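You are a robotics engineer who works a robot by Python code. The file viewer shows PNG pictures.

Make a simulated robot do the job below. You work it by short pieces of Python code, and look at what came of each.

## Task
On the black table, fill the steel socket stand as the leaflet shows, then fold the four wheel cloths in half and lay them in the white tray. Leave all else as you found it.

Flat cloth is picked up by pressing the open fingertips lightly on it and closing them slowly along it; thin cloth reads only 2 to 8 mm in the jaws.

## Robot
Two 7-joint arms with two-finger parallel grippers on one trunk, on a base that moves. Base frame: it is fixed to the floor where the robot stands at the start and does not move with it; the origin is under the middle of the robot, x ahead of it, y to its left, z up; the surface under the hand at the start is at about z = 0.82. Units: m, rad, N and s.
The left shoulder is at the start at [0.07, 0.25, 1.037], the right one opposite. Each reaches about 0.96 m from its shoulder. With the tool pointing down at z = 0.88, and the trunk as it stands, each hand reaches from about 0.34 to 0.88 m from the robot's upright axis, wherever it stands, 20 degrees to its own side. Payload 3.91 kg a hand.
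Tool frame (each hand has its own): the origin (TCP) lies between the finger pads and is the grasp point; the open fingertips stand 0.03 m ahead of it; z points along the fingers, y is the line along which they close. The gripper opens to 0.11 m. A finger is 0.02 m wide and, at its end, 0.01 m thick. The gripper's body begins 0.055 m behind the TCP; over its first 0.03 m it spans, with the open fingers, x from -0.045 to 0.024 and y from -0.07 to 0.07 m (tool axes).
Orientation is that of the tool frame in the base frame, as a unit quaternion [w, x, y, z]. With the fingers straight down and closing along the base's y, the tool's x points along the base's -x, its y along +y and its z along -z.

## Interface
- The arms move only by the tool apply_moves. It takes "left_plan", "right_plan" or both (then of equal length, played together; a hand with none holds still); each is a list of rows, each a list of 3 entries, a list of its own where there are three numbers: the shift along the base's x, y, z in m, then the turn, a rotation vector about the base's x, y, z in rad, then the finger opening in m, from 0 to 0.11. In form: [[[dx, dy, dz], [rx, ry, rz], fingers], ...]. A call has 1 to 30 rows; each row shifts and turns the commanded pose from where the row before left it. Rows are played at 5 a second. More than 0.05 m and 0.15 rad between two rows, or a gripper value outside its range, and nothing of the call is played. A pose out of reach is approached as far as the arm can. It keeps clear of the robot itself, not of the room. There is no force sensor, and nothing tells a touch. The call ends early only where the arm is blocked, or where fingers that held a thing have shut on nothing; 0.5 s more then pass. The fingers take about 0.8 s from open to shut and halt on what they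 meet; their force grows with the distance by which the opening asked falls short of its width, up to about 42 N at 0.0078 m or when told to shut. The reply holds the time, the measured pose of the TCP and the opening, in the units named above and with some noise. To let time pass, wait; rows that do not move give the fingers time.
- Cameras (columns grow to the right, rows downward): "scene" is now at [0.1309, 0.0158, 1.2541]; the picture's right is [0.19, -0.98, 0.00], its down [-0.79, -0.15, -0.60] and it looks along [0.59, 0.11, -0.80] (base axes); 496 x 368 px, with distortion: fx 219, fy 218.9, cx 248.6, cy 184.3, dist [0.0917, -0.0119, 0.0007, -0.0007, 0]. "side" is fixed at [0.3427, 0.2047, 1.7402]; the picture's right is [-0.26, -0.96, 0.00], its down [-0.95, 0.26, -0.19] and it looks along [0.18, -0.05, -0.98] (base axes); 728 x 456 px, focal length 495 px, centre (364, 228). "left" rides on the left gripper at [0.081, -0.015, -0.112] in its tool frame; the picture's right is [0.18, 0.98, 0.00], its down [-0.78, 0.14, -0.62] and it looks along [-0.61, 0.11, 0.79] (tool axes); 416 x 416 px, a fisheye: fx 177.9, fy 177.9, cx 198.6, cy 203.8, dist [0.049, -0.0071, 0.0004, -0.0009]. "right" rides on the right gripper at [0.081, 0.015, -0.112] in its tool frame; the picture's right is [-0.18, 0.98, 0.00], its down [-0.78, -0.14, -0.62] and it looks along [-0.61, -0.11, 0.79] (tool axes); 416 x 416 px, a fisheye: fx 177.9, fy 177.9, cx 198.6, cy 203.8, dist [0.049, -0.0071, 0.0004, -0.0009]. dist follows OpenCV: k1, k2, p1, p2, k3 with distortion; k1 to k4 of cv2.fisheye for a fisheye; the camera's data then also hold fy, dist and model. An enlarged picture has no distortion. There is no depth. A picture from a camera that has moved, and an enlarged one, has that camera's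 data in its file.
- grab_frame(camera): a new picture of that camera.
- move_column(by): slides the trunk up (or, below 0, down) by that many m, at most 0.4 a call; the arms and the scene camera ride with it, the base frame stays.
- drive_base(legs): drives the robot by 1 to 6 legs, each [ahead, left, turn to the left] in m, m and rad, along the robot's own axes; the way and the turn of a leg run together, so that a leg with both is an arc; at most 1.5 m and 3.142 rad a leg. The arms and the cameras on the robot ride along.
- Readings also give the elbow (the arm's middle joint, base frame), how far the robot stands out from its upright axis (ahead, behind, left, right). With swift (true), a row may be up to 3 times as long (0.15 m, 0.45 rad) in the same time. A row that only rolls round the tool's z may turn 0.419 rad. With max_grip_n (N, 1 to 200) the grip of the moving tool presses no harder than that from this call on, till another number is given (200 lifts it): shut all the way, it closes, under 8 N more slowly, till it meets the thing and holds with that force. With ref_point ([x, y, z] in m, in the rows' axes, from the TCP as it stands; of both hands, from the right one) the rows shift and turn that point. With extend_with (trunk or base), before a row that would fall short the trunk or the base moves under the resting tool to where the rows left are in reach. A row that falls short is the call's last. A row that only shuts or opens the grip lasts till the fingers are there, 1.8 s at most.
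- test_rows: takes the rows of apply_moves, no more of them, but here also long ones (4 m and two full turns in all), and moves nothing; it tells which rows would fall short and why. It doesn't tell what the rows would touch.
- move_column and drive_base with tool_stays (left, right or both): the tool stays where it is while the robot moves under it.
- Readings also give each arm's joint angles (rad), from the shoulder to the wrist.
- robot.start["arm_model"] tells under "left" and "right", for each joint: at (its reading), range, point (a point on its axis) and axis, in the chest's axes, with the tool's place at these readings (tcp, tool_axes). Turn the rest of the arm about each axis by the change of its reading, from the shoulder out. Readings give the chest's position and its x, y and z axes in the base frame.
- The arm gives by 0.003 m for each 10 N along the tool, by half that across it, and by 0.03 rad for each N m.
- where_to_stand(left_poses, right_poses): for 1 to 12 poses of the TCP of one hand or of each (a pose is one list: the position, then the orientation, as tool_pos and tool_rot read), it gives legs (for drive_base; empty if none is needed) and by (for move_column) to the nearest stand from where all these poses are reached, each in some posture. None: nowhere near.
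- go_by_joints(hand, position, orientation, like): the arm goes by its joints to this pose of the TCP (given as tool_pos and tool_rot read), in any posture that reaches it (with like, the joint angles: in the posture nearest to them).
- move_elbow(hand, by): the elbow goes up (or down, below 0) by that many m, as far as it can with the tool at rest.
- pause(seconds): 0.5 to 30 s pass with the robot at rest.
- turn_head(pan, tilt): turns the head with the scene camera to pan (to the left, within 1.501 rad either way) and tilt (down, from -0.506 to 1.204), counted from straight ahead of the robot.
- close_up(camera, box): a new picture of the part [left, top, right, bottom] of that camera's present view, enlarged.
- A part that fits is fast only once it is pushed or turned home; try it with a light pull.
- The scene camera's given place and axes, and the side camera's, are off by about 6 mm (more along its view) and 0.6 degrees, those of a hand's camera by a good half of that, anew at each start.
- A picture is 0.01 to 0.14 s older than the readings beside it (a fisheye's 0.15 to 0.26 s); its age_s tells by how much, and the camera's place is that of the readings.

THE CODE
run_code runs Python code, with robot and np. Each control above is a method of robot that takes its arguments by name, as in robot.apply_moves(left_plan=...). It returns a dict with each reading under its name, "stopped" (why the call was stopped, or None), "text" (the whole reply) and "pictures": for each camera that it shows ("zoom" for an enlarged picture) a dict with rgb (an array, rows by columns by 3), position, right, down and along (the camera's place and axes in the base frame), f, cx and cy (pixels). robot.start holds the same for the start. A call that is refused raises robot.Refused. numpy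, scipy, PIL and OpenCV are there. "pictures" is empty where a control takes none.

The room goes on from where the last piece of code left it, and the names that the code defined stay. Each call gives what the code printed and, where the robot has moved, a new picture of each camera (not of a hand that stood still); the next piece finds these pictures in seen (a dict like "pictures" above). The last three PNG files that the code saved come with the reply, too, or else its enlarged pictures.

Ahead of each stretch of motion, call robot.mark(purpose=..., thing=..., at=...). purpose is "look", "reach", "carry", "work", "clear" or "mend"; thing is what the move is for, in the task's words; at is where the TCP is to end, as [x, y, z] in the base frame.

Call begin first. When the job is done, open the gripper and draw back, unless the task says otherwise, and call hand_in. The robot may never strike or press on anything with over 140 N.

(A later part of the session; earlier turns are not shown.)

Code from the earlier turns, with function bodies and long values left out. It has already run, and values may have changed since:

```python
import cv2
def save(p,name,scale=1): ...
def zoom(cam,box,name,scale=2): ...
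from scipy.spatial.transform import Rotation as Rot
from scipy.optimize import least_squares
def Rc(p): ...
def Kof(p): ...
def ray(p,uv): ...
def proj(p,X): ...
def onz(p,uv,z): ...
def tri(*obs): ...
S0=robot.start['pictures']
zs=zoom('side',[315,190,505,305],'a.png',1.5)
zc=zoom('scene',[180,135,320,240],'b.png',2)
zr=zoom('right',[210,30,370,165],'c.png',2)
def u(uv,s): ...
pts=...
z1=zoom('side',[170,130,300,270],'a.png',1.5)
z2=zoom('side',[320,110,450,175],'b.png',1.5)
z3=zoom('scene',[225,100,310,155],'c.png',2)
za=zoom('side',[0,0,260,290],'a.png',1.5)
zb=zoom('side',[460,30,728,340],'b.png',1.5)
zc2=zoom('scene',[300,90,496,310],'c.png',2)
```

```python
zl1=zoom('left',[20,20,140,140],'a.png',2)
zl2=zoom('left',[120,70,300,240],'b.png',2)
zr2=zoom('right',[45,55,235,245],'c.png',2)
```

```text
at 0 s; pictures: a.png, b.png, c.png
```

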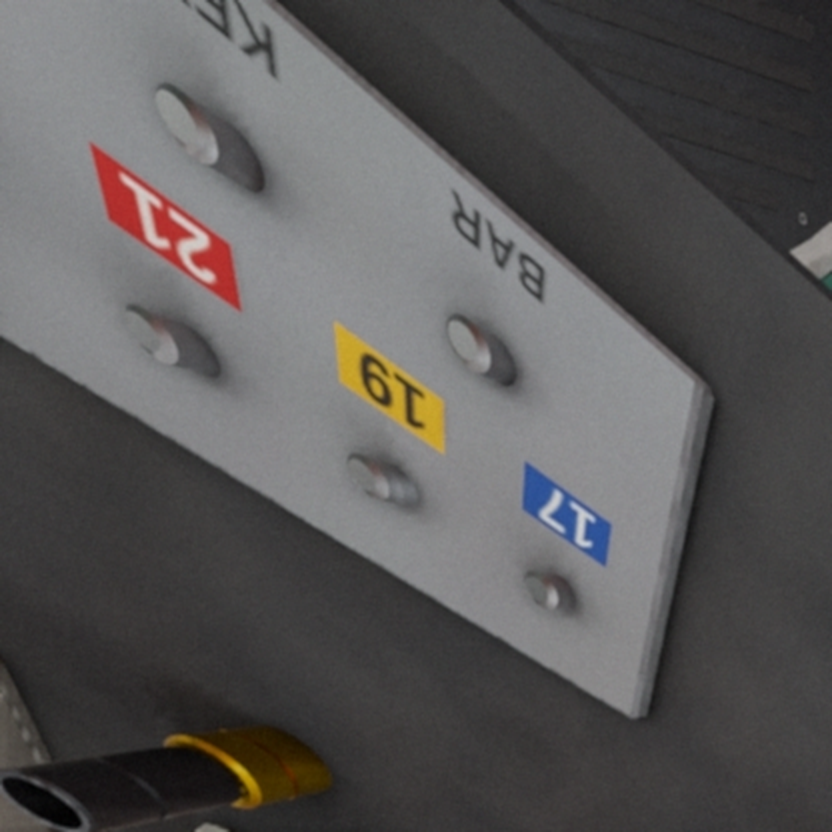

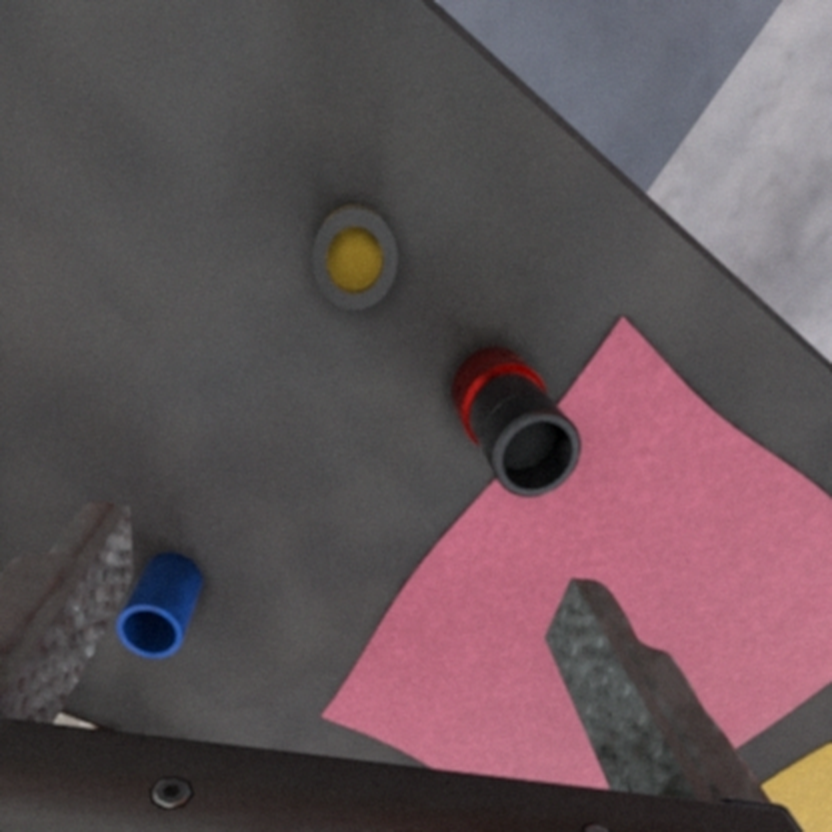

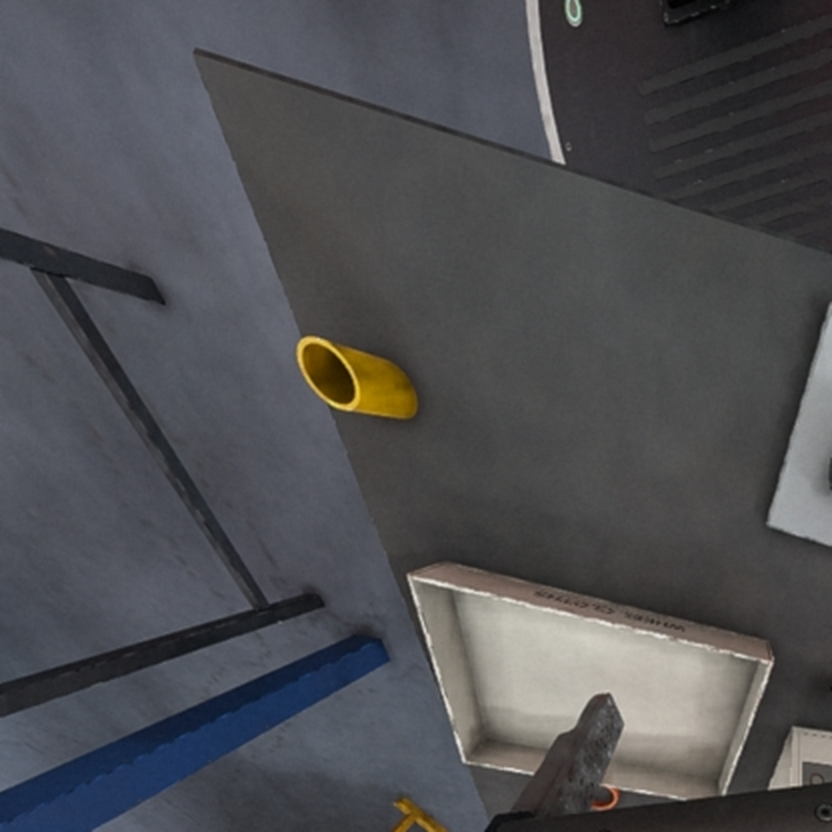

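```python
def Z(cam,box): return robot.close_up(camera=cam,box=box)['pictures']['zoom']
zc3=Z('scene',[100,80,230,175]); zc4=Z('scene',[0,0,215,160]); zc5=Z('scene',[340,30,496,160]); zs5=Z('side',[480,0,728,155])
OBS=[]  # (point name, cam group, pic, uv)
def add(g,p,s,**kw):
    for k,v in kw.items(): OBS.append((k,g,p,np.array(v,float)/s))
for k,(a,b,c) in pts.items():
    add('side',zs,1.5,**{k:a}); add('scene0',zc,2,**{k:b}); add('right0',zr,2,**{k:c})
add('left0',zl1,2,p17=(541,586),p19=(363,471),p21=(142,326),bar=(463,337),key=(175,111),l17=(566,515),l19=(391,390),l21=(170,231),c1=(636,714),c4=(701,384))
add('left0',zl2,2,keytop=(355,258),redtop=(535,453),bstop=(150,631),pinkNR=(624,317),pinkFR=(322,715))
add('side',z1,1.5,keytop=(601,560),bstop=(679,115),pinkNR=(340,642),pinkFR=(437,21))
add('scene0',zc3,2,keytop=(364,433),redtop=(193,238),bstop=(696,177),pinkNR=(133,468),pinkFR=(592,148),pinkFL=(214,1),greenNR=(648,99),leafL=(778,92))
add('side',z2,1.5,ring1=(243,312),yeltop=(940,265))
add('scene0',z3,2,ring1=(238,292),yeltop=(788,249))
add('side',za,1.5,pinkNL=(145,592),pinkFL=(207,295),greenNR=(504,269),greenNL=(215,234),blueNR=(165,229),yelNR=(69,589),leafL=(568,236),leafR=(1066,281))
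add('scene0',zc4,2,pinkNL=(269,511),greenNL=(611,321),blueNR=(578,308),yelNR=(215,486))
add('side',zb,1.5,trayFL=(584,63),trayNL=(554,297),trayNR=(938,359),ystop=(944,498),tabNR=(973,652))
add('scene0',zc2,2,trayFL=(533,63),trayNL=(428,203),trayNR=(922,425),trayFR=(957,213),ystop=(926,600),leafR=(396,146))
add('right0',zr2,2,ystop=(328,373),trayNR=(409,575),trayNL=(772,659),trayFR=(466,763),tabNR=(195,53))
add('right0',zr,2,keytop=(696,623),pinkNR=(795,592))
def corr(p,e):
    q=dict(p); R=Rot.from_rotvec(e[3:]).as_matrix()@Rc(p)
    q['position']=np.array(p['position'])+e[:3]; q['right'],q['down'],q['along']=R.T; return q
PLANES=[['p17','p19','p21','bar','key'],['l17','l19','l21','c1','c2','c3','c4'],['pinkNR','pinkFR','pinkNL','pinkFL','greenNR','greenNL','blueNR','yelNR','tabNR'],['trayFL','trayNL','trayNR','trayFR']]
def BA(OBS):
    names=sorted({o[0] for o in OBS}); groups=sorted({o[1] for o in OBS})
    X0=np.array([tri(*[(o[2],o[3]) for o in OBS if o[0]==n])[0] for n in names])
    def unpack(x): return dict(zip(groups,x[:6*len(groups)].reshape(-1,6))),dict(zip(names,x[6*len(groups):].reshape(-1,3)))
    rays=[ray(o[2],o[3]) for o in OBS]
    def f(x,verbose=False):
        E,P=unpack(x); r=[]
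        RR={g:Rot.from_rotvec(E[g][3:]).as_matrix() for g in groups}
        for (n,g,p,uv),(o,d) in zip(OBS,rays):
            v=P[n]-o-E[g][:3]; dd=RR[g]@d; e=v-dd*(v@dd)
            if verbose and np.linalg.norm(e)>0.0008: print(n,g,np.linalg.norm(e))
            r+=list(e/0.0005)
        for g in groups:
            s=(0.004,0.006) if g[:4] in('side','scen') else (0.003,0.005)
            r+=list(E[g][:3]/s[0])+list(E[g][3:]/s[1])
        for pl in PLANES:
            zz=np.array([P[n][2] for n in pl if n in P]); r+=list((zz-zz.mean())/0.0005)
        return np.array(r)
    s=least_squares(f,np.r_[np.zeros(6*len(groups)),X0.ravel()],loss='soft_l1',x_scale=0.001)
    f(s.x,True); return unpack(s.x)
E,P=BA(OBS)
for k,v in E.items(): print(k,v)
for k,v in P.items(): print(k,v)
```

```text
p17 scene0 0.0009049546458084526
p19 scene0 0.0008125855408126038
p19 right0 0.00082324031405185
bar scene0 0.0008233522595830009
key scene0 0.0008692432260594688
hub right0 0.0008683572444324931
c2 right0 0.0013174750345422244
l17 right0 0.001008391936211395
p17 left0 0.001085042438625241
l19 left0 0.0008136464655285335
c1 left0 0.0013777324565265444
trayNL side 0.0010402275747782251
ystop side 0.001336245029002752
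trayNR scene0 0.0009503652601160977
leafR scene0 0.0008190788181535634
trayNL right0 0.0019002003753571383
pinkNR right0 0.0008648649113700895
left0 [ 0.0027 -0.0023  0.001   0.0043 -0.0028  0.0002]
right0 [ 0.0004  0.0027 -0.0022 -0.0005  0.0095 -0.0015]
scene0 [-0.0023 -0.0003  0.0071  0.0027 -0.0098  0.0088]
side [-0.0026 -0.     -0.0023 -0.0001 -0.0053 -0.0009]
bar [0.4703 0.1818 0.8475]
blueNR [0.9259 0.6526 0.8223]
bstop [0.6901 0.3048 0.8712]
c1 [0.5775 0.1959 0.834 ]
c2 [ 0.4512 -0.0714  0.8346]
c3 [ 0.3373 -0.0176  0.8346]
c4 [0.4638 0.2498 0.8339]
greenNL [0.91   0.613  0.8225]
greenNR [0.8149 0.3844 0.8225]
hub [0.4255 0.0046 0.8635]
key [0.4427 0.1233 0.8477]
keytop [0.534  0.3717 0.8612]
l17 [0.5082 0.1919 0.8354]
l19 [0.4849 0.1424 0.8352]
l21 [0.4616 0.0928 0.835 ]
leafL [0.8282 0.3256 0.8255]
leafR [ 0.6805 -0.067   0.8231]
p17 [0.5332 0.18   0.8474]
p19 [0.5098 0.1302 0.8475]
p21 [0.4864 0.0809 0.8477]
pinkFL [0.8574 0.6281 0.8223]
pinkFR [0.7737 0.395  0.8223]
pinkNL [0.6219 0.7153 0.8224]
pinkNR [0.5381 0.4819 0.8226]
redtop [0.5714 0.4367 0.9055]
ring1 [0.691  0.1407 0.8307]
tabNR [ 0.1938 -0.3361  0.8223]
trayFL [ 0.7583 -0.1738  0.8696]
trayFR [ 0.6294 -0.4627  0.8692]
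trayNL [ 0.5617 -0.0835  0.8694]
trayNR [ 0.4296 -0.3704  0.8697]
yelNR [0.6402 0.7729 0.8223]
yeltop [0.6334 0.0006 0.9052]
ystop [ 0.3189 -0.3309  0.8719]
at 0 s; pictures: 026_zoom.png, 027_zoom.png, 028_zoom.png
```

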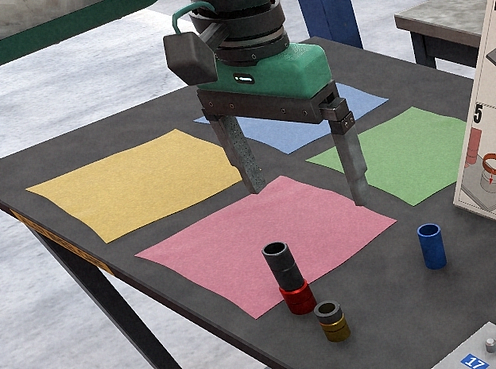

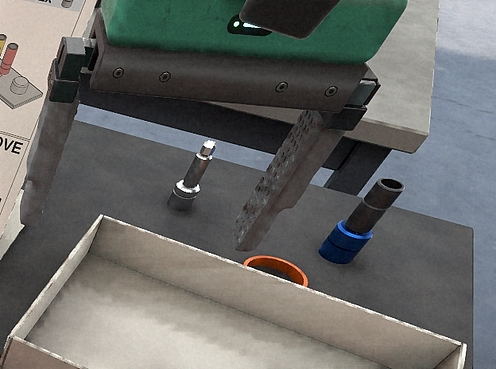

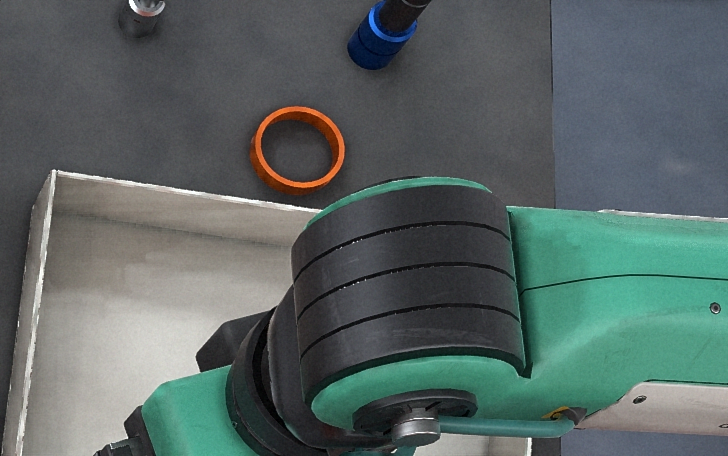

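```python
def BA(OBS,verbose=True,sig=None):
    names=sorted({o[0] for o in OBS}); groups=sorted({o[1] for o in OBS})
    X0=np.array([tri(*[(o[2],o[3]) for o in OBS if o[0]==n])[0] for n in names])
    def unpack(x): return dict(zip(groups,x[:6*len(groups)].reshape(-1,6))),dict(zip(names,x[6*len(groups):].reshape(-1,3)))
    rays=[ray(o[2],o[3]) for o in OBS]
    O=np.array([r[0] for r in rays]);D=np.array([r[1] for r in rays])
    gi=np.array([groups.index(o[1]) for o in OBS]);ni=np.array([names.index(o[0]) for o in OBS])
    W=np.array([0.001 if o[0][:2] in('c1','c2','c3','c4','tr','le','ta') else 0.0004 for o in OBS])
    def f(x,verbose=False):
        Eg=x[:6*len(groups)].reshape(-1,6);Pn=x[6*len(groups):].reshape(-1,3)
        dd=Rot.from_rotvec(Eg[gi,3:]).apply(D); v=Pn[ni]-O-Eg[gi,:3]; e=v-dd*(v*dd).sum(1)[:,None]
        if verbose:
            print('rms',np.sqrt((e**2).sum(1).mean()))
            for o,ee in zip(OBS,e):
                if np.linalg.norm(ee)>0.0007: print(o[0],o[1],ee)
        r=list((e/W[:,None]).ravel())
        for g,ee in zip(groups,Eg):
            s=(0.004,0.006) if g[:4] in('side','scen') else (0.003,0.005)
            r+=list(ee[:3]/s[0])+list(ee[3:]/s[1])
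        for pl in PLANES:
            zz=np.array([Pn[names.index(n)][2] for n in pl if n in names]); r+=list((zz-zz.mean())/0.0005)
        return np.array(r)
    s=least_squares(f,np.r_[np.zeros(6*len(groups)),X0.ravel()],method='lm')
    f(s.x,verbose); return unpack(s.x)
E,P=BA(OBS)
for k,v in E.items(): print(k,v)
for k,v in P.items(): print(k,v)
SC=lambda p:corr(p,E['scene0']); SD=lambda p:corr(p,E['side'])
zt=0.821
print('ring2',onz(SD(zs5),u((449,221),1.5),zt+0.01))
print('blue top',onz(SC(zc5),u((781,370),2),zt+0.085),'blue shoulder',tri((SC(zc5),u((711,459),2)),(SD(zs5),u((590,30),1.5))))
print('bar',tri((SC(zc5),u((375,371),2)),(SD(zs5),u((220,5),1.5))), onz(SC(zc5),u((362,405),2),zt))
print('table FR',onz(SC(zc5),u((946,456),2),zt),'FL',onz(SC(zc4),u((630,74),2),zt),'NL',onz(corr(S0['left'],E['left0']),u((960,586),2.5),zt))
for n,q in dict(yelNL=(51,379),yelFL=(351,258),blueNL=(388,241),blueFR=(777,198),greenFL=(826,213)).items(): print(n,onz(SC(zc4),u(q,2),zt+0.001))
```

```text
rms 0.0006325904489879857
p17 scene0 [-0.0006  0.0005 -0.0004]
c1 scene0 [0.0003 0.0007 0.0006]
c2 side [ 0.0005  0.0006 -0.0001]
c2 scene0 [0.0009 0.0001 0.0007]
c2 right0 [-0.0014 -0.0007 -0.0002]
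c3 scene0 [ 0.0009 -0.      0.0004]
c3 right0 [-0.0007 -0.0006  0.    ]
c4 scene0 [0.0005 0.0004 0.0006]
c4 right0 [-0.0004  0.0005  0.0004]
l17 right0 [-0.0008 -0.0003 -0.0005]
p17 left0 [ 0.0006 -0.0007  0.0005]
l19 left0 [-0.0005  0.0004 -0.0003]
c1 left0 [ 0.0001 -0.0014  0.0009]
c4 left0 [-0.0004 -0.0011  0.0005]
leafR side [ 0.0001 -0.0007  0.0002]
trayNL side [-0.001  -0.     -0.0002]
trayNR side [ 0.0011  0.0004 -0.0001]
ystop side [-0.0007 -0.      0.    ]
trayNL scene0 [-0.0002  0.0007 -0.0004]
trayNR scene0 [-0.0006 -0.0006  0.0002]
trayFR scene0 [0.001  0.0006 0.0006]
leafR scene0 [-0.0001  0.0007 -0.0002]
trayNL right0 [ 0.0012 -0.0007  0.0006]
trayFR right0 [-0.001  -0.0006 -0.    ]
tabNR right0 [-0.0005 -0.0004  0.0006]
keytop right0 [ 0.0008 -0.0001  0.0002]
left0 [ 0.0025 -0.0029  0.0004  0.0033 -0.0022 -0.0007]
right0 [ 0.0002  0.003  -0.0027 -0.0018  0.009  -0.0008]
scene0 [-0.0028 -0.0005  0.0066  0.0024 -0.0097  0.0077]
side [-0.002   0.0004 -0.0026 -0.0013 -0.0043 -0.0019]
bar [0.4699 0.181  0.8473]
blueNR [0.9253 0.6508 0.8219]
bstop [0.6897 0.3038 0.8707]
c1 [0.5767 0.1952 0.8345]
c2 [ 0.4509 -0.0719  0.8348]
c3 [ 0.3369 -0.0181  0.8348]
c4 [0.4633 0.2489 0.8345]
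greenNL [0.9094 0.6112 0.8222]
greenNR [0.8143 0.3831 0.8223]
hub [0.4249 0.004  0.8634]
key [0.4423 0.1226 0.8476]
keytop [0.5336 0.3708 0.8607]
l17 [0.5077 0.191  0.8353]
l19 [0.4844 0.1416 0.8352]
l21 [0.4611 0.0921 0.835 ]
leafL [0.8276 0.3244 0.8251]
leafR [ 0.6801 -0.0681  0.8224]
p17 [0.5327 0.1793 0.8471]
p19 [0.5094 0.1294 0.8474]
p21 [0.4859 0.0802 0.8476]
pinkFL [0.8569 0.6265 0.8219]
pinkFR [0.7732 0.3938 0.8218]
pinkNL [0.6217 0.7138 0.8221]
pinkNR [0.5378 0.4809 0.8222]
redtop [0.5712 0.4358 0.905 ]
ring1 [0.6905 0.1397 0.8302]
tabNR [ 0.1932 -0.337   0.822 ]
trayFL [ 0.7582 -0.1751  0.8685]
trayFR [ 0.6299 -0.4643  0.8683]
trayNL [ 0.5613 -0.0841  0.8685]
trayNR [ 0.4293 -0.3717  0.8685]
yelNR [0.6401 0.7714 0.8219]
yeltop [ 0.633  -0.0003  0.9047]
ystop [ 0.3187 -0.3326  0.8703]
ring2 [ 0.7487 -0.3605  0.831 ]
blue top [ 0.8068 -0.4369  0.906 ] blue shoulder (array([ 0.8115, -0.4409,  0.853 ]), [0.0004, 0.0004])
bar (array([ 0.8703, -0.2856,  0.8487]), [0.0004, 0.0004]) [ 0.8812 -0.2923  0.821 ]
table FR [ 0.8941 -0.6065  0.821 ] FL [1.4538 0.875  0.821 ] NL [0.7532 1.1305 0.821 ]
yelNL [0.739  0.9975 0.822 ]
yelFL [0.9694 0.8973 0.822 ]
blueNL [1.0065 0.8854 0.822 ]
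blueFR [1.1646 0.5709 0.822 ]
greenFL [1.1423 0.5119 0.822 ]
at 0 s; pictures: none, as the robot has not moved
```

```python
def Rdown(yaw,tilt=0.0):
    # yaw: heading of the hand (0: camera toward robot, closing along y). tilt>0: fingers lean away from robot
    return Rot.from_euler('z',yaw)*Rot.from_euler('y',-tilt)*Rot.from_quat([0,1,0,0])
def q_of(R): 
    q=R.as_quat(); return [q[3],q[0],q[1],q[2]]
def R_of(q): return Rot.from_quat([q[1],q[2],q[3],q[0]])
def pose(p,R): return [float(v) for v in list(p)+q_of(R)]
for nm,h,p in [('blue','right',(0.81,-0.44,0.90)),('blue hi','right',(0.81,-0.44,1.0)),('bar','right',(0.875,-0.288,0.90)),('barhi','right',(0.875,-0.288,0.98)),('ys','right',(0.319,-0.333,0.87)),('p17','right',(0.533,0.18,0.92)),('p21','left',(0.486,0.08,0.92)),('hub','left',(0.425,0.0,0.87)),('hub','right',(0.425,0.0,0.87))]:
    r=robot.where_to_stand(**{h+'_poses':[pose(p,Rdown(-0.4))]})
    print(nm,h,r['text'])
zoom('scene',[305,20,400,125],'a.png',2)
zoom('right',[300,180,416,330],'b.png',2)
zoom('left',[0,150,130,360],'c.png',2)
```

```text
blue right legs: [[0.225, 0.075, 0.0]]
by: 0.1
blue hi right legs: [[0.225, 0.075, 0.0]]
by: 0.1
bar right legs: [[0.225, 0.075, 0.0]]
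by: 0.1
barhi right legs: [[0.225, 0.075, 0.0]]
by: 0.1
ys right legs: []
by: -0.1
p17 right legs: [[0.075, 0.0, 0.0]]
by: 0.0
p21 left legs: []
by: 0.0
hub left legs: []
by: 0.0
hub right legs: []
by: 0.0
at 0 s; pictures: scene, side, a.png, b.png, c.png
```

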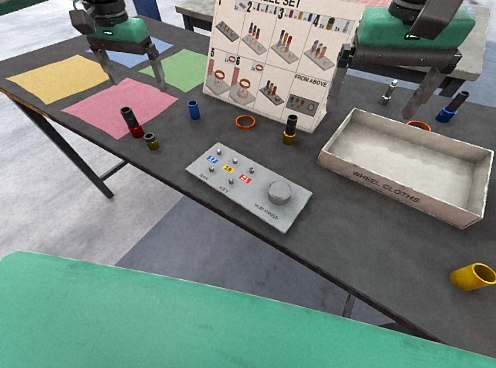

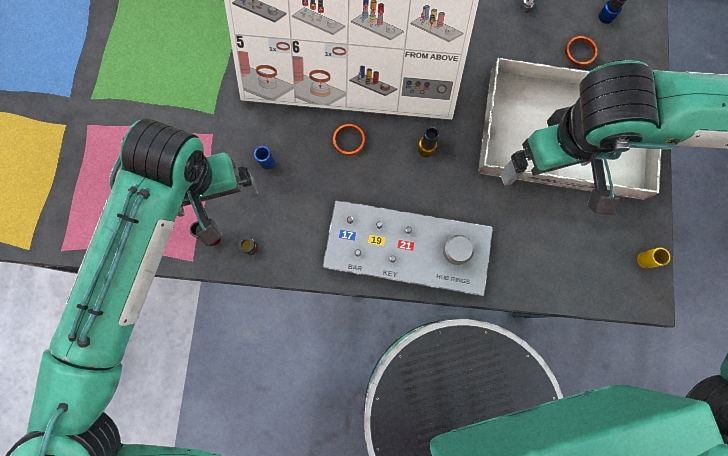

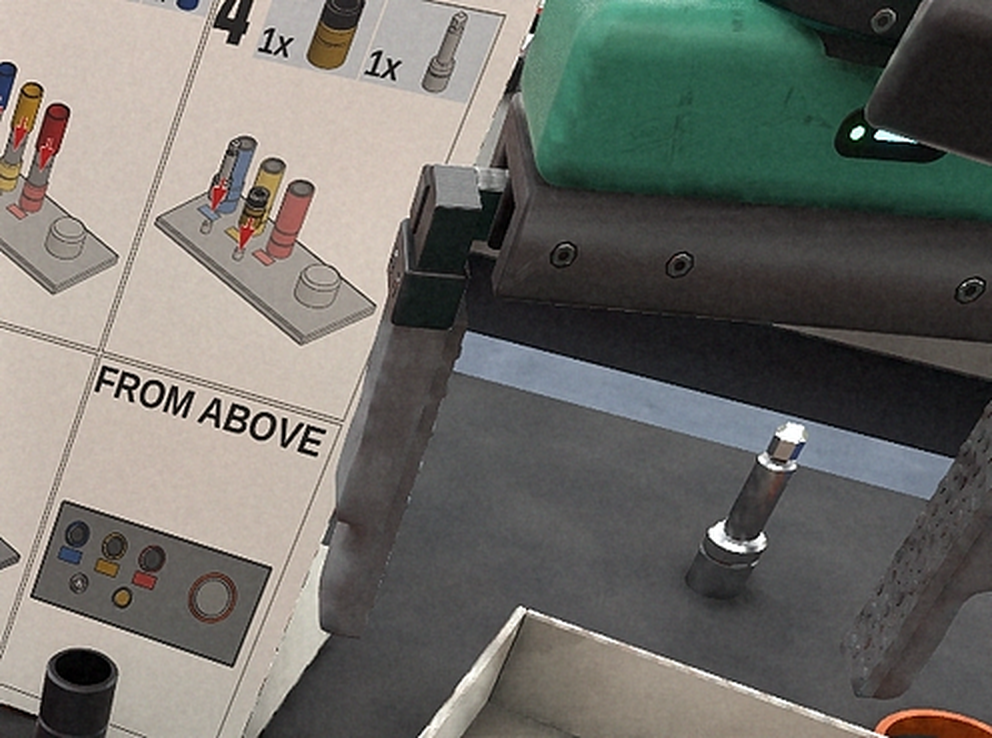

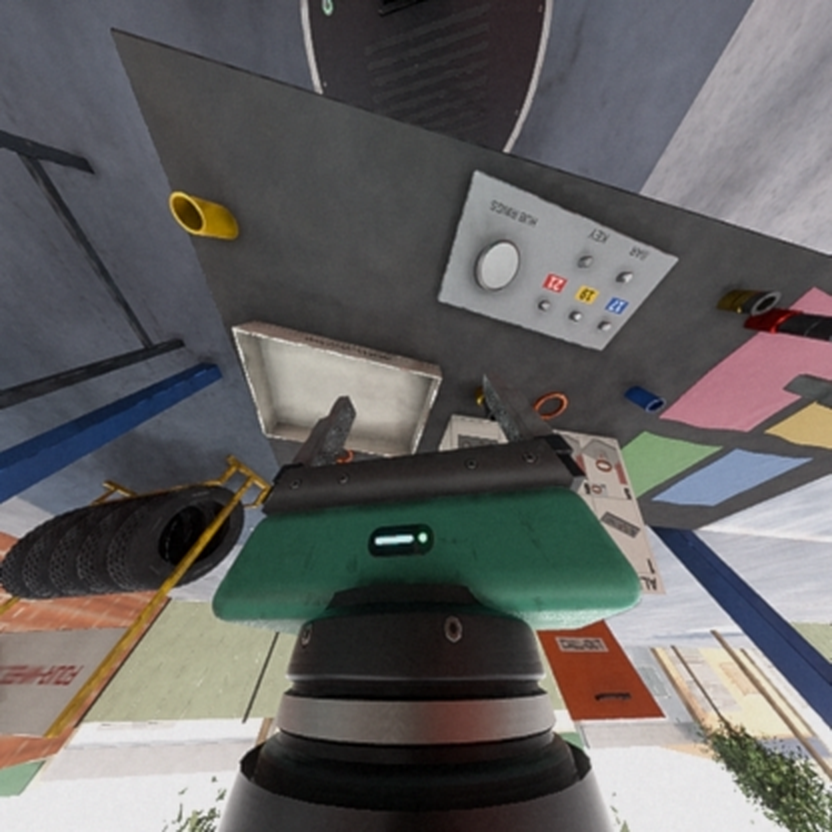

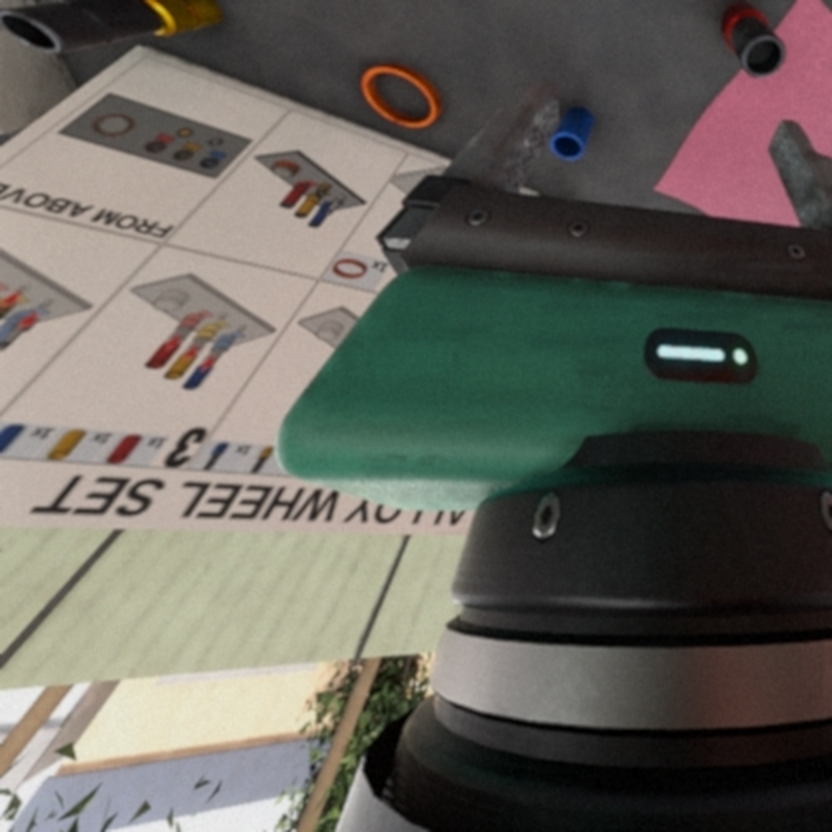

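```python
from scipy.interpolate import PchipInterpolator
from scipy.spatial.transform import Slerp
ST=dict(robot.start)
def upd(r):
    for k,v in r.items():
        if k not in('pictures',): ST[k]=v
    return r
CMD={h:[np.array(ST[h+'_tool_pos'],float),R_of(ST[h+'_tool_rot']),0.11] for h in('left','right')}
def meas(h): return np.array(ST[h+'_tool_pos'],float),R_of(ST[h+'_tool_rot'])
def sync(h):
    CMD[h][0],CMD[h][1]=meas(h)
def dense(h,wps,start=None,rad=0.04):
    # wps: list of (pos,R or None,grip or None); corners rounded; returns dense samples
    p0,R0,g0=start or CMD[h]
    Ps=[np.array(p0,float)];Rs=[R0];Gs=[g0]
    for w in wps:
        Ps.append(np.array(w[0],float));Rs.append(w[1] if len(w)>1 and w[1] is not None else Rs[-1]);Gs.append(w[2] if len(w)>2 and w[2] is not None else Gs[-1])
    L=[max(np.linalg.norm(Ps[i+1]-Ps[i]),(Rs[i+1]*Rs[i].inv()).magnitude()*0.33,1e-4) for i in range(len(Ps)-1)]
    s=np.r_[0,np.cumsum(L)];Ps=np.array(Ps);sl=Slerp(s,Rot.concatenate(Rs))
    t=np.linspace(0,s[-1],600);lin=lambda t:np.array([np.interp(t,s,Ps[:,k]) for k in range(3)]).T
    X=lin(t)
    for i in range(1,len(s)-1):
        r=min(rad,L[i-1]*0.5,L[i]*0.5);m=(t>s[i]-r)&(t<s[i]+r);w=((t[m]-s[i]+r)/(2*r))[:,None]
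        a,b=lin(np.array([s[i]-r,s[i]+r]));X[m]=(1-w)**2*a+2*w*(1-w)*Ps[i]+w**2*b
    return t,X,sl,np.interp(t,s,Gs)
def ease(n,ra=2.0,rb=2.5):
    k=np.arange(n)+0.5;v=np.minimum(1,np.minimum(k/ra,(n-k)/rb));return np.cumsum(v)/v.sum()
def nrows(d,v):
    n=1
    while np.diff(np.r_[0,ease(n)]).max()*d[0][-1]>v: n+=1
    return n
def sample(d,n):
    t,X,sl,G=d;ts=np.minimum(ease(n)*t[-1],t[-1])
    return [(np.array([np.interp(q,t,X[:,k]) for k in range(3)]),sl(q),float(np.interp(q,t,G))) for q in ts]
def path(h,wps,v=0.045,n=None,start=None,rad=0.04):
    d=dense(h,wps,start,rad);return sample(d,n or nrows(d,v))
def torows(h,poses):
    p,R,g=CMD[h];rows=[]
    for q,S,gg in poses:
        rows.append([[float(x) for x in q-p],[float(x) for x in (S*R.inv()).as_rotvec()],float(min(0.11,max(0,gg)))]);p,R=q,S
    return rows
def show(r=None):
    for h in('left','right'):
        p,R=meas(h);print(h,p,'err',(p-CMD[h][0])*1000,'rot',(R*CMD[h][1].inv()).as_rotvec(),'w',ST[h+'_gripper_width'],'elbow',ST[h+'_elbow'])
def play(left=None,right=None,quiet=False,**kw):
    pl={h:list(x) for h,x in(('left',left),('right',right)) if x}
    n=max(len(x) for x in pl.values())
    for h in pl: pl[h]+=[pl[h][-1]]*(n-len(pl[h]))
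    for i in range(0,n,30):
        r=upd(robot.apply_moves(**{h+'_plan':torows(h,x[i:i+30]) for h,x in pl.items()},**kw))
        for h,x in pl.items(): CMD[h]=list(x[i:i+30][-1])
        if r['stopped']:
            print('STOPPED',r['stopped']);print(r['text']);break
    if not quiet: show()
    return r
def test(h,wps):
    poses=[];R=CMD[h][1]
    for w in wps:
        R=w[1] if len(w)>1 and w[1] is not None else R;poses.append((np.array(w[0],float),R,CMD[h][2]))
    print(h,robot.test_rows(**{h+'_plan':torows(h,poses)})['text'])
for tl in (0,0.26):
    test('right',[((0.80,-0.43,0.99),Rdown(0.0,tl)),((0.811,-0.44,0.885),),((0.80,-0.43,0.99),),((0.6,-0.15,1.02),Rdown(0.6,tl)),((0.533,0.18,0.97),Rdown(1.1,tl)),((0.533,0.18,0.89),)])
    test('right',[((0.86,-0.28,0.99),Rdown(0.0,tl)),((0.875,-0.288,0.885),),((0.86,-0.28,0.99),),((0.6,-0.15,1.02),Rdown(0.6,tl)),((0.47,0.18,0.97),Rdown(1.1,tl)),((0.47,0.18,0.89),)])
test('left',[((0.571,0.436,0.99),Rdown(-0.5)),((0.571,0.436,0.885),),((0.571,0.436,0.99),),((0.486,0.08,0.97),Rdown(-1.3)),((0.486,0.08,0.89),)])
```

```text
right right hand would fall short: row 1, 2, 3, 4 (row 1: joint 7 at its end (1 is at the shoulder); short by 0.028 m and 0.0 rad; another posture of the arm reaches the last pose; with extend_with the robot looks for a place from which the rows are in reach)
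right right hand would fall short: row 1, 2, 3 (row 1: joint 7 at its end (1 is at the shoulder); short by 0.039 m and 0.0 rad; another posture of the arm reaches the last pose; with extend_with the robot looks for a place from which the rows are in reach)
right every row is in reach
right every row is in reach
left every row is in reach
at 0 s; pictures: scene, side
```

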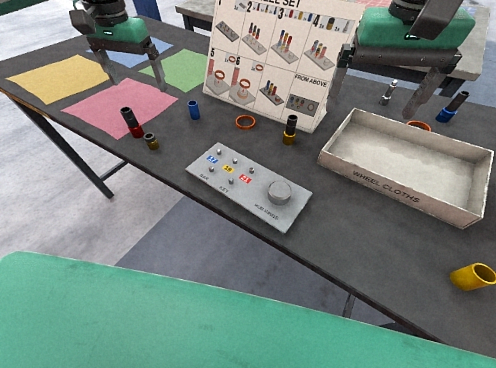

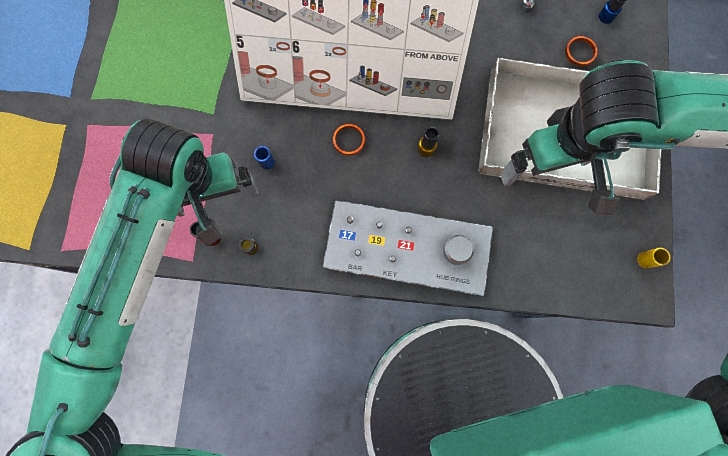

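```python
AM=robot.start['arm_model']
def fk(h,q,chest=None):
    m=AM[h];R=np.eye(3);t=np.zeros(3);pts=[];axs=[]
    for i in range(7):
        a=np.array(m['axis'][i]);a=a/np.linalg.norm(a);p=np.array(m['point'][i])
        pts.append(R@p+t);axs.append(R@a)
        Ri=Rot.from_rotvec(a*(q[i]-m['at'][i])).as_matrix();t=t+R@(p-Ri@p);R=R@Ri
    cp,CA=chest or (np.array(ST['chest position']),np.array(ST['chest axes']).T)
    tcp=CA@(R@np.array(m['tcp'])+t)+cp;Rt=CA@R@np.array(m['tool_axes']).T
    return tcp,Rot.from_matrix(Rt),np.array(pts)@CA.T+cp,np.array(axs)@CA.T
def ik(h,p,R,q0,chest=None,it=40):
    q=np.array(q0,float);lo,hi=np.array(AM[h]['range']).T
    for _ in range(it):
        t,Rt,pts,axs=fk(h,q,chest);e=np.r_[p-t,0.3*(R*Rt.inv()).as_rotvec()]
        if np.linalg.norm(e)<1e-4: break
        J=np.vstack([np.cross(axs,t-pts).T,0.3*axs.T])
        dq=J.T@np.linalg.solve(J@J.T+1e-4*np.eye(6),e);q=np.clip(q+dq*min(1,0.2/np.abs(dq).max()),lo+0.03,hi-0.03)
    return q,np.linalg.norm(e)
def follow(h,wps,q=None,start=None,chest=None):
    q=np.array(ST[h+'_joint angles'] if q is None else q);start=start or CMD[h]
    for w in wps:
        ps=path(h,[w],start=start)
        for p,R,g in ps: q,e=ik(h,p,R,q,chest)
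        start=ps[-1];print(np.array(w[0]),q.round(2),round(e,4),'elbow',fk(h,q,chest)[2][3].round(2))
    return q
print(fk('right',ST['right_joint angles'])[0],fk('left',ST['left_joint angles'])[0])
follow('right',[((0.80,-0.43,0.99),Rdown(0.0,.26)),((0.811,-0.44,0.885),),((0.80,-0.43,0.99),),((0.6,-0.15,1.02),Rdown(0.6,.26)),((0.533,0.18,0.97),Rdown(1.1,.26)),((0.533,0.18,0.89),)])
follow('left',[((0.571,0.436,0.99),Rdown(-0.5)),((0.571,0.436,0.885),),((0.571,0.436,0.99),),((0.486,0.08,0.97),Rdown(-1.3)),((0.486,0.08,0.89),)])
# hand camera mount as told
MOUNT={}
for h in('left','right'):
    p,R=meas(h);c=S0[h];MOUNT[h]=(R.inv().apply(c['position']-p),R.inv().as_matrix()@Rc(c));print(MOUNT[h])
def vcam(h,p,R):
    c=dict(S0[h]);c['position']=np.array(p)+R.apply(MOUNT[h][0]);c['right'],c['down'],c['along']=(R.as_matrix()@MOUNT[h][1]).T;return c
TH=-0.365;AX=np.array([np.cos(TH),np.sin(TH),0]);BX=np.array([-np.sin(TH),np.cos(TH),0])
def T(a,b,z): return a*AX+b*BX+np.array([0,0,z])
def AB(p): return np.array([np.dot(p,AX),np.dot(p,BX),p[2]])
for yaw in(0,0.3,0.6):
    c=vcam('right',(0.80,-0.435,0.96),Rdown(yaw,0.26));print(yaw,AB(c['position']),proj(c,[T(a,b,0.85) for a in(0.87,1.0) for b in(0.2,0.45,0.7)]).round(0).tolist())
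```

```text
[ 0.4843 -0.1159  1.0622] [0.5883 0.3813 0.9906]
[ 0.8  -0.43  0.99] [ 1.82  0.66 -1.69  0.85 -1.49  1.47 -2.95] 0.0 elbow [ 0.39 -0.48  1.11]
[ 0.811 -0.44   0.885] [ 1.67  0.67 -1.71  0.85 -1.51  1.31 -2.96] 0.0 elbow [ 0.39 -0.48  1.07]
[ 0.8  -0.43  0.99] [ 1.82  0.66 -1.69  0.85 -1.49  1.47 -2.95] 0.0 elbow [ 0.39 -0.48  1.11]
[ 0.6  -0.15  1.02] [ 1.92  0.7  -1.6   1.76 -1.39  1.48 -2.66] 0.0001 elbow [ 0.37 -0.49  1.15]
[0.533 0.18  0.97 ] [ 1.83 -0.   -1.57  1.47 -1.41  1.35 -2.76] 0.0001 elbow [ 0.46 -0.23  1.14]
[0.533 0.18  0.89 ] [ 1.73  0.   -1.66  1.51 -1.51  1.25 -2.72] 0.0 elbow [ 0.47 -0.23  1.1 ]
[0.571 0.436 0.99 ] [ 2.01  1.12 -1.78  1.65  1.77 -1.74  0.02] 0.0 elbow [0.25 0.6  1.11]
[0.571 0.436 0.885] [ 1.86  1.16 -1.85  1.71  1.68 -1.54  0.04] 0.0 elbow [0.24 0.61 1.08]
[0.571 0.436 0.99 ] [ 2.01  1.12 -1.78  1.65  1.77 -1.74  0.02] 0.0 elbow [0.25 0.6  1.11]
[0.486 0.08  0.97 ] [ 1.94  0.55 -1.66  1.95  1.9  -1.55  0.09] 0.0001 elbow [0.4  0.44 1.16]
[0.486 0.08  0.89 ] [ 1.83  0.54 -1.75  2.    1.76 -1.44  0.12] 0.0 elbow [0.41 0.44 1.12]
(array([ 0.0809, -0.0142, -0.1118]), array([[ 0.1778, -0.776 , -0.6051],
       [ 0.9841,  0.1398,  0.1098],
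       [-0.0006, -0.615 ,  0.7885]]))
(array([ 0.0809,  0.0142, -0.1121]), array([[-0.1788, -0.7759, -0.6049],
       [ 0.9839, -0.1408, -0.1102],
       [ 0.0003, -0.6149,  0.7886]]))
0 [ 0.7976 -0.1457  1.0475] [[367.0, 158.0], [404.0, 180.0], [420.0, 191.0], [328.0, 201.0], [374.0, 208.0], [398.0, 212.0]]
0.3 [ 0.8096 -0.1756  1.0475] [[336.0, 191.0], [363.0, 215.0], [376.0, 228.0], [293.0, 222.0], [331.0, 235.0], [351.0, 243.0]]
0.6 [ 0.83   -0.2006  1.0475] [[303.0, 214.0], [320.0, 240.0], [328.0, 253.0], [257.0, 236.0], [288.0, 254.0], [303.0, 263.0]]
at 0 s; pictures: none, as the robot has not moved
```

```python
RB=Rdown(0.25,0.26)
blue=np.array([0.810,-0.440,0.891])
hov=blue+[-0.006,0,0.06]
wp=[(hov+[-0.04,0.04,0.04],RB,0.065),(hov,RB,0.065)]
test('right',wp+[(blue,)])
robot.mark(purpose='reach',thing='blue socket',at=list(blue))
r=play(right=path('right',wp))
print(r['text'])
HP={}
def snap(cam,box=None):
    p=robot.close_up(camera=cam,box=box)['pictures']['zoom'] if box else robot.grab_frame(camera=cam)['pictures'][cam]
    return p
c=snap('right');save(c,'a.png',2.5);HP['r1']=c
```

```text
right right hand would fall short: row 1, 2, 3 (row 1: joint 7 at its end (1 is at the shoulder); short by 0.014 m and 0.017 rad; another posture of the arm reaches the last pose; with extend_with the robot looks for a place from which the rows are in reach)
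left [0.5921 0.3819 0.9886] err [-0.2 -0.7  0.3] rot [0. 0. 0.] w 0.1099 elbow [0.278, 0.5799, 1.1289]
right [ 0.7533 -0.3908  0.9925] err [-50.7  49.2  41.5] rot [-0.0013  0.0054 -0.0135] w 0.066 elbow [0.3601, -0.5201, 1.0981]
clock: 3.2
left_tool_pos: [0.5921, 0.3819, 0.9886]
left_tool_rot: [0.001, 0.001, 1.0, -0.001]
left_gripper_width: 0.1099
left_joint angles: [2.007, 1.016, -1.798, 1.649, 1.805, -1.695, 0.621]
left_elbow: [0.278, 0.5799, 1.1289]
right_tool_pos: [0.7533, -0.3908, 0.9925]
right_tool_rot: [0.126, -0.117, 0.985, 0.015]
right_gripper_width: 0.066
right_joint angles: [1.775, 0.789, -1.539, 1.164, -1.545, 1.532, -2.995]
right_elbow: [0.3601, -0.5201, 1.0981]
right hand out of reach, approached as far as the arm can: row 10 (row 10: joint 7 at its end (1 is at the shoulder); short by 0.004 m and 0.0 rad)
right joints allow a turn about the tool's z of: [5.934, 0.0]
trunk travel left (down, up): [-0.472, 0.468]
robot x, y, heading: [0.0011, -0.0008, 0.001]
stands out: [0.79, 0.29, 0.66, 0.59]
chest position: [0.0043, -0.0, 1.0369]
chest axes: [[1.0, 0.0, -0.0041], [0.0, 1.0, -0.0001], [0.0041, 0.0001, 1.0]]
head pan, tilt: [0.192, 0.927]
at 3 s; pictures: scene, right, side, a.png
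```

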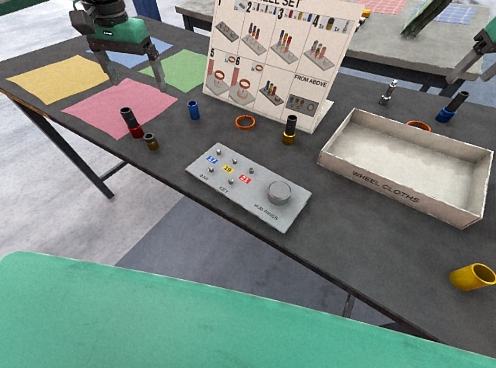

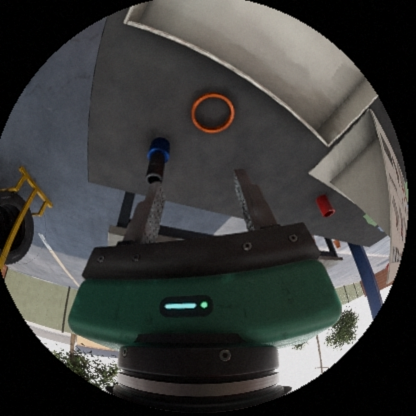

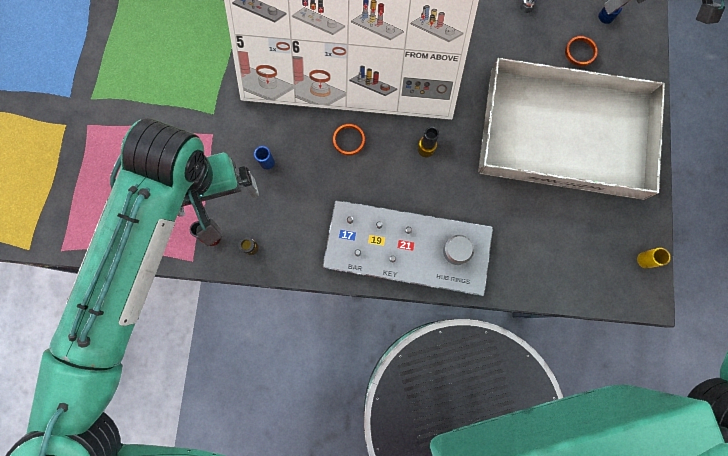

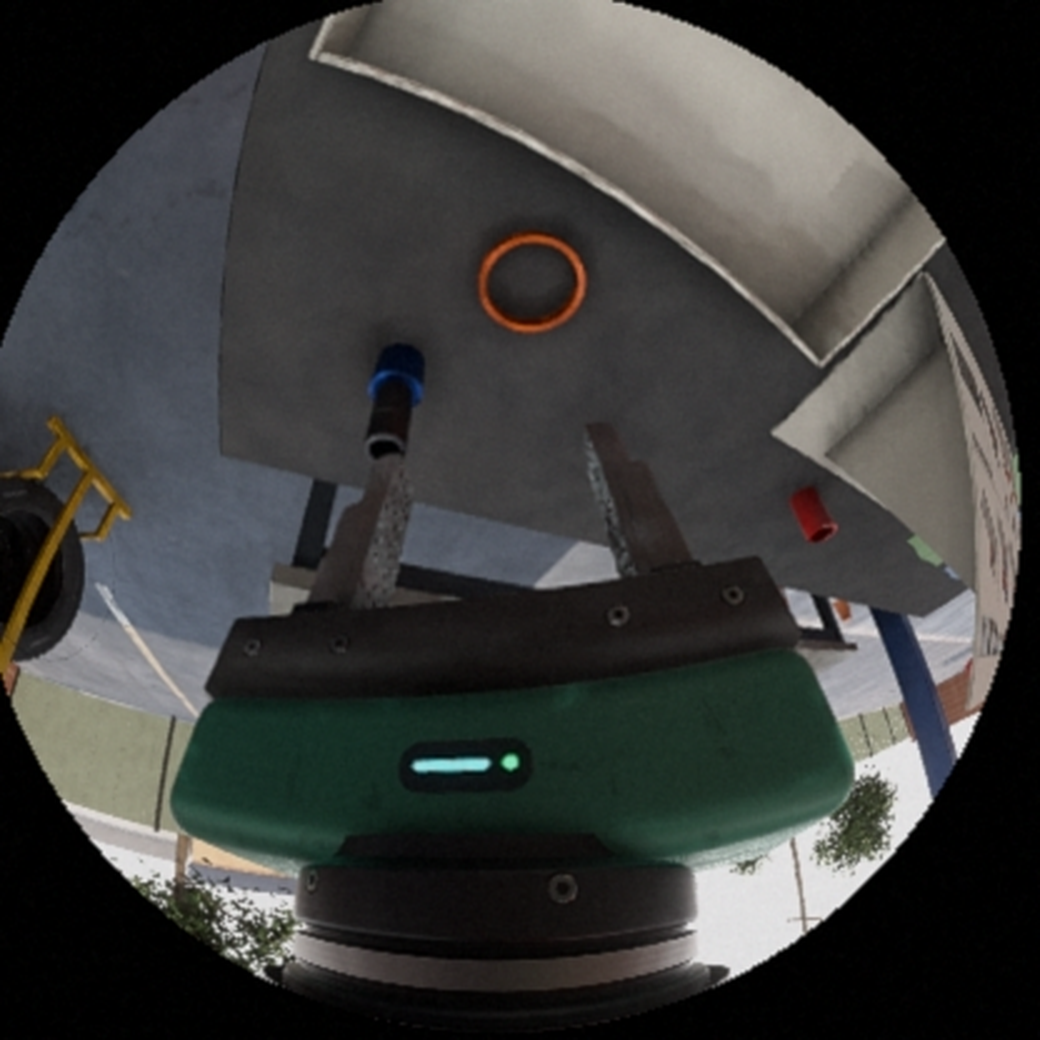

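```python
sync('right')
def play(left=None,right=None,quiet=False,check=True,**kw):
    pl={h:list(x) for h,x in(('left',left),('right',right)) if x}
    n=max(len(x) for x in pl.values())
    for h in pl: pl[h]+=[pl[h][-1]]*(n-len(pl[h]))
    if check:
        st=max(1,int(np.ceil(n/29)))
        t=robot.test_rows(**{h+'_plan':torows(h,x[st-1::st]+([x[-1]] if n%st else [])) for h,x in pl.items()})['text']
        if 'every row is in reach' not in t: raise RuntimeError(t)
    for i in range(0,n,30):
        r=upd(robot.apply_moves(**{h+'_plan':torows(h,x[i:i+30]) for h,x in pl.items()},**kw))
        for h,x in pl.items(): CMD[h]=list(x[i:i+30][-1])
        if r['stopped'] or 'out of reach' in r['text']:
            print('STOPPED',r['stopped']);print(r['text'])
            for h in pl: sync(h)
            raise RuntimeError('stopped')
    if not quiet: show()
    return r
zA=zoom('right',[130,80,250,200],'a.png',2)
zB=zoom('right',[290,130,400,250],'b.png',2)
zC=zoom('scene',[370,60,480,142],'c.png',2)
```

```text
at 3 s; pictures: a.png, b.png, c.png
```

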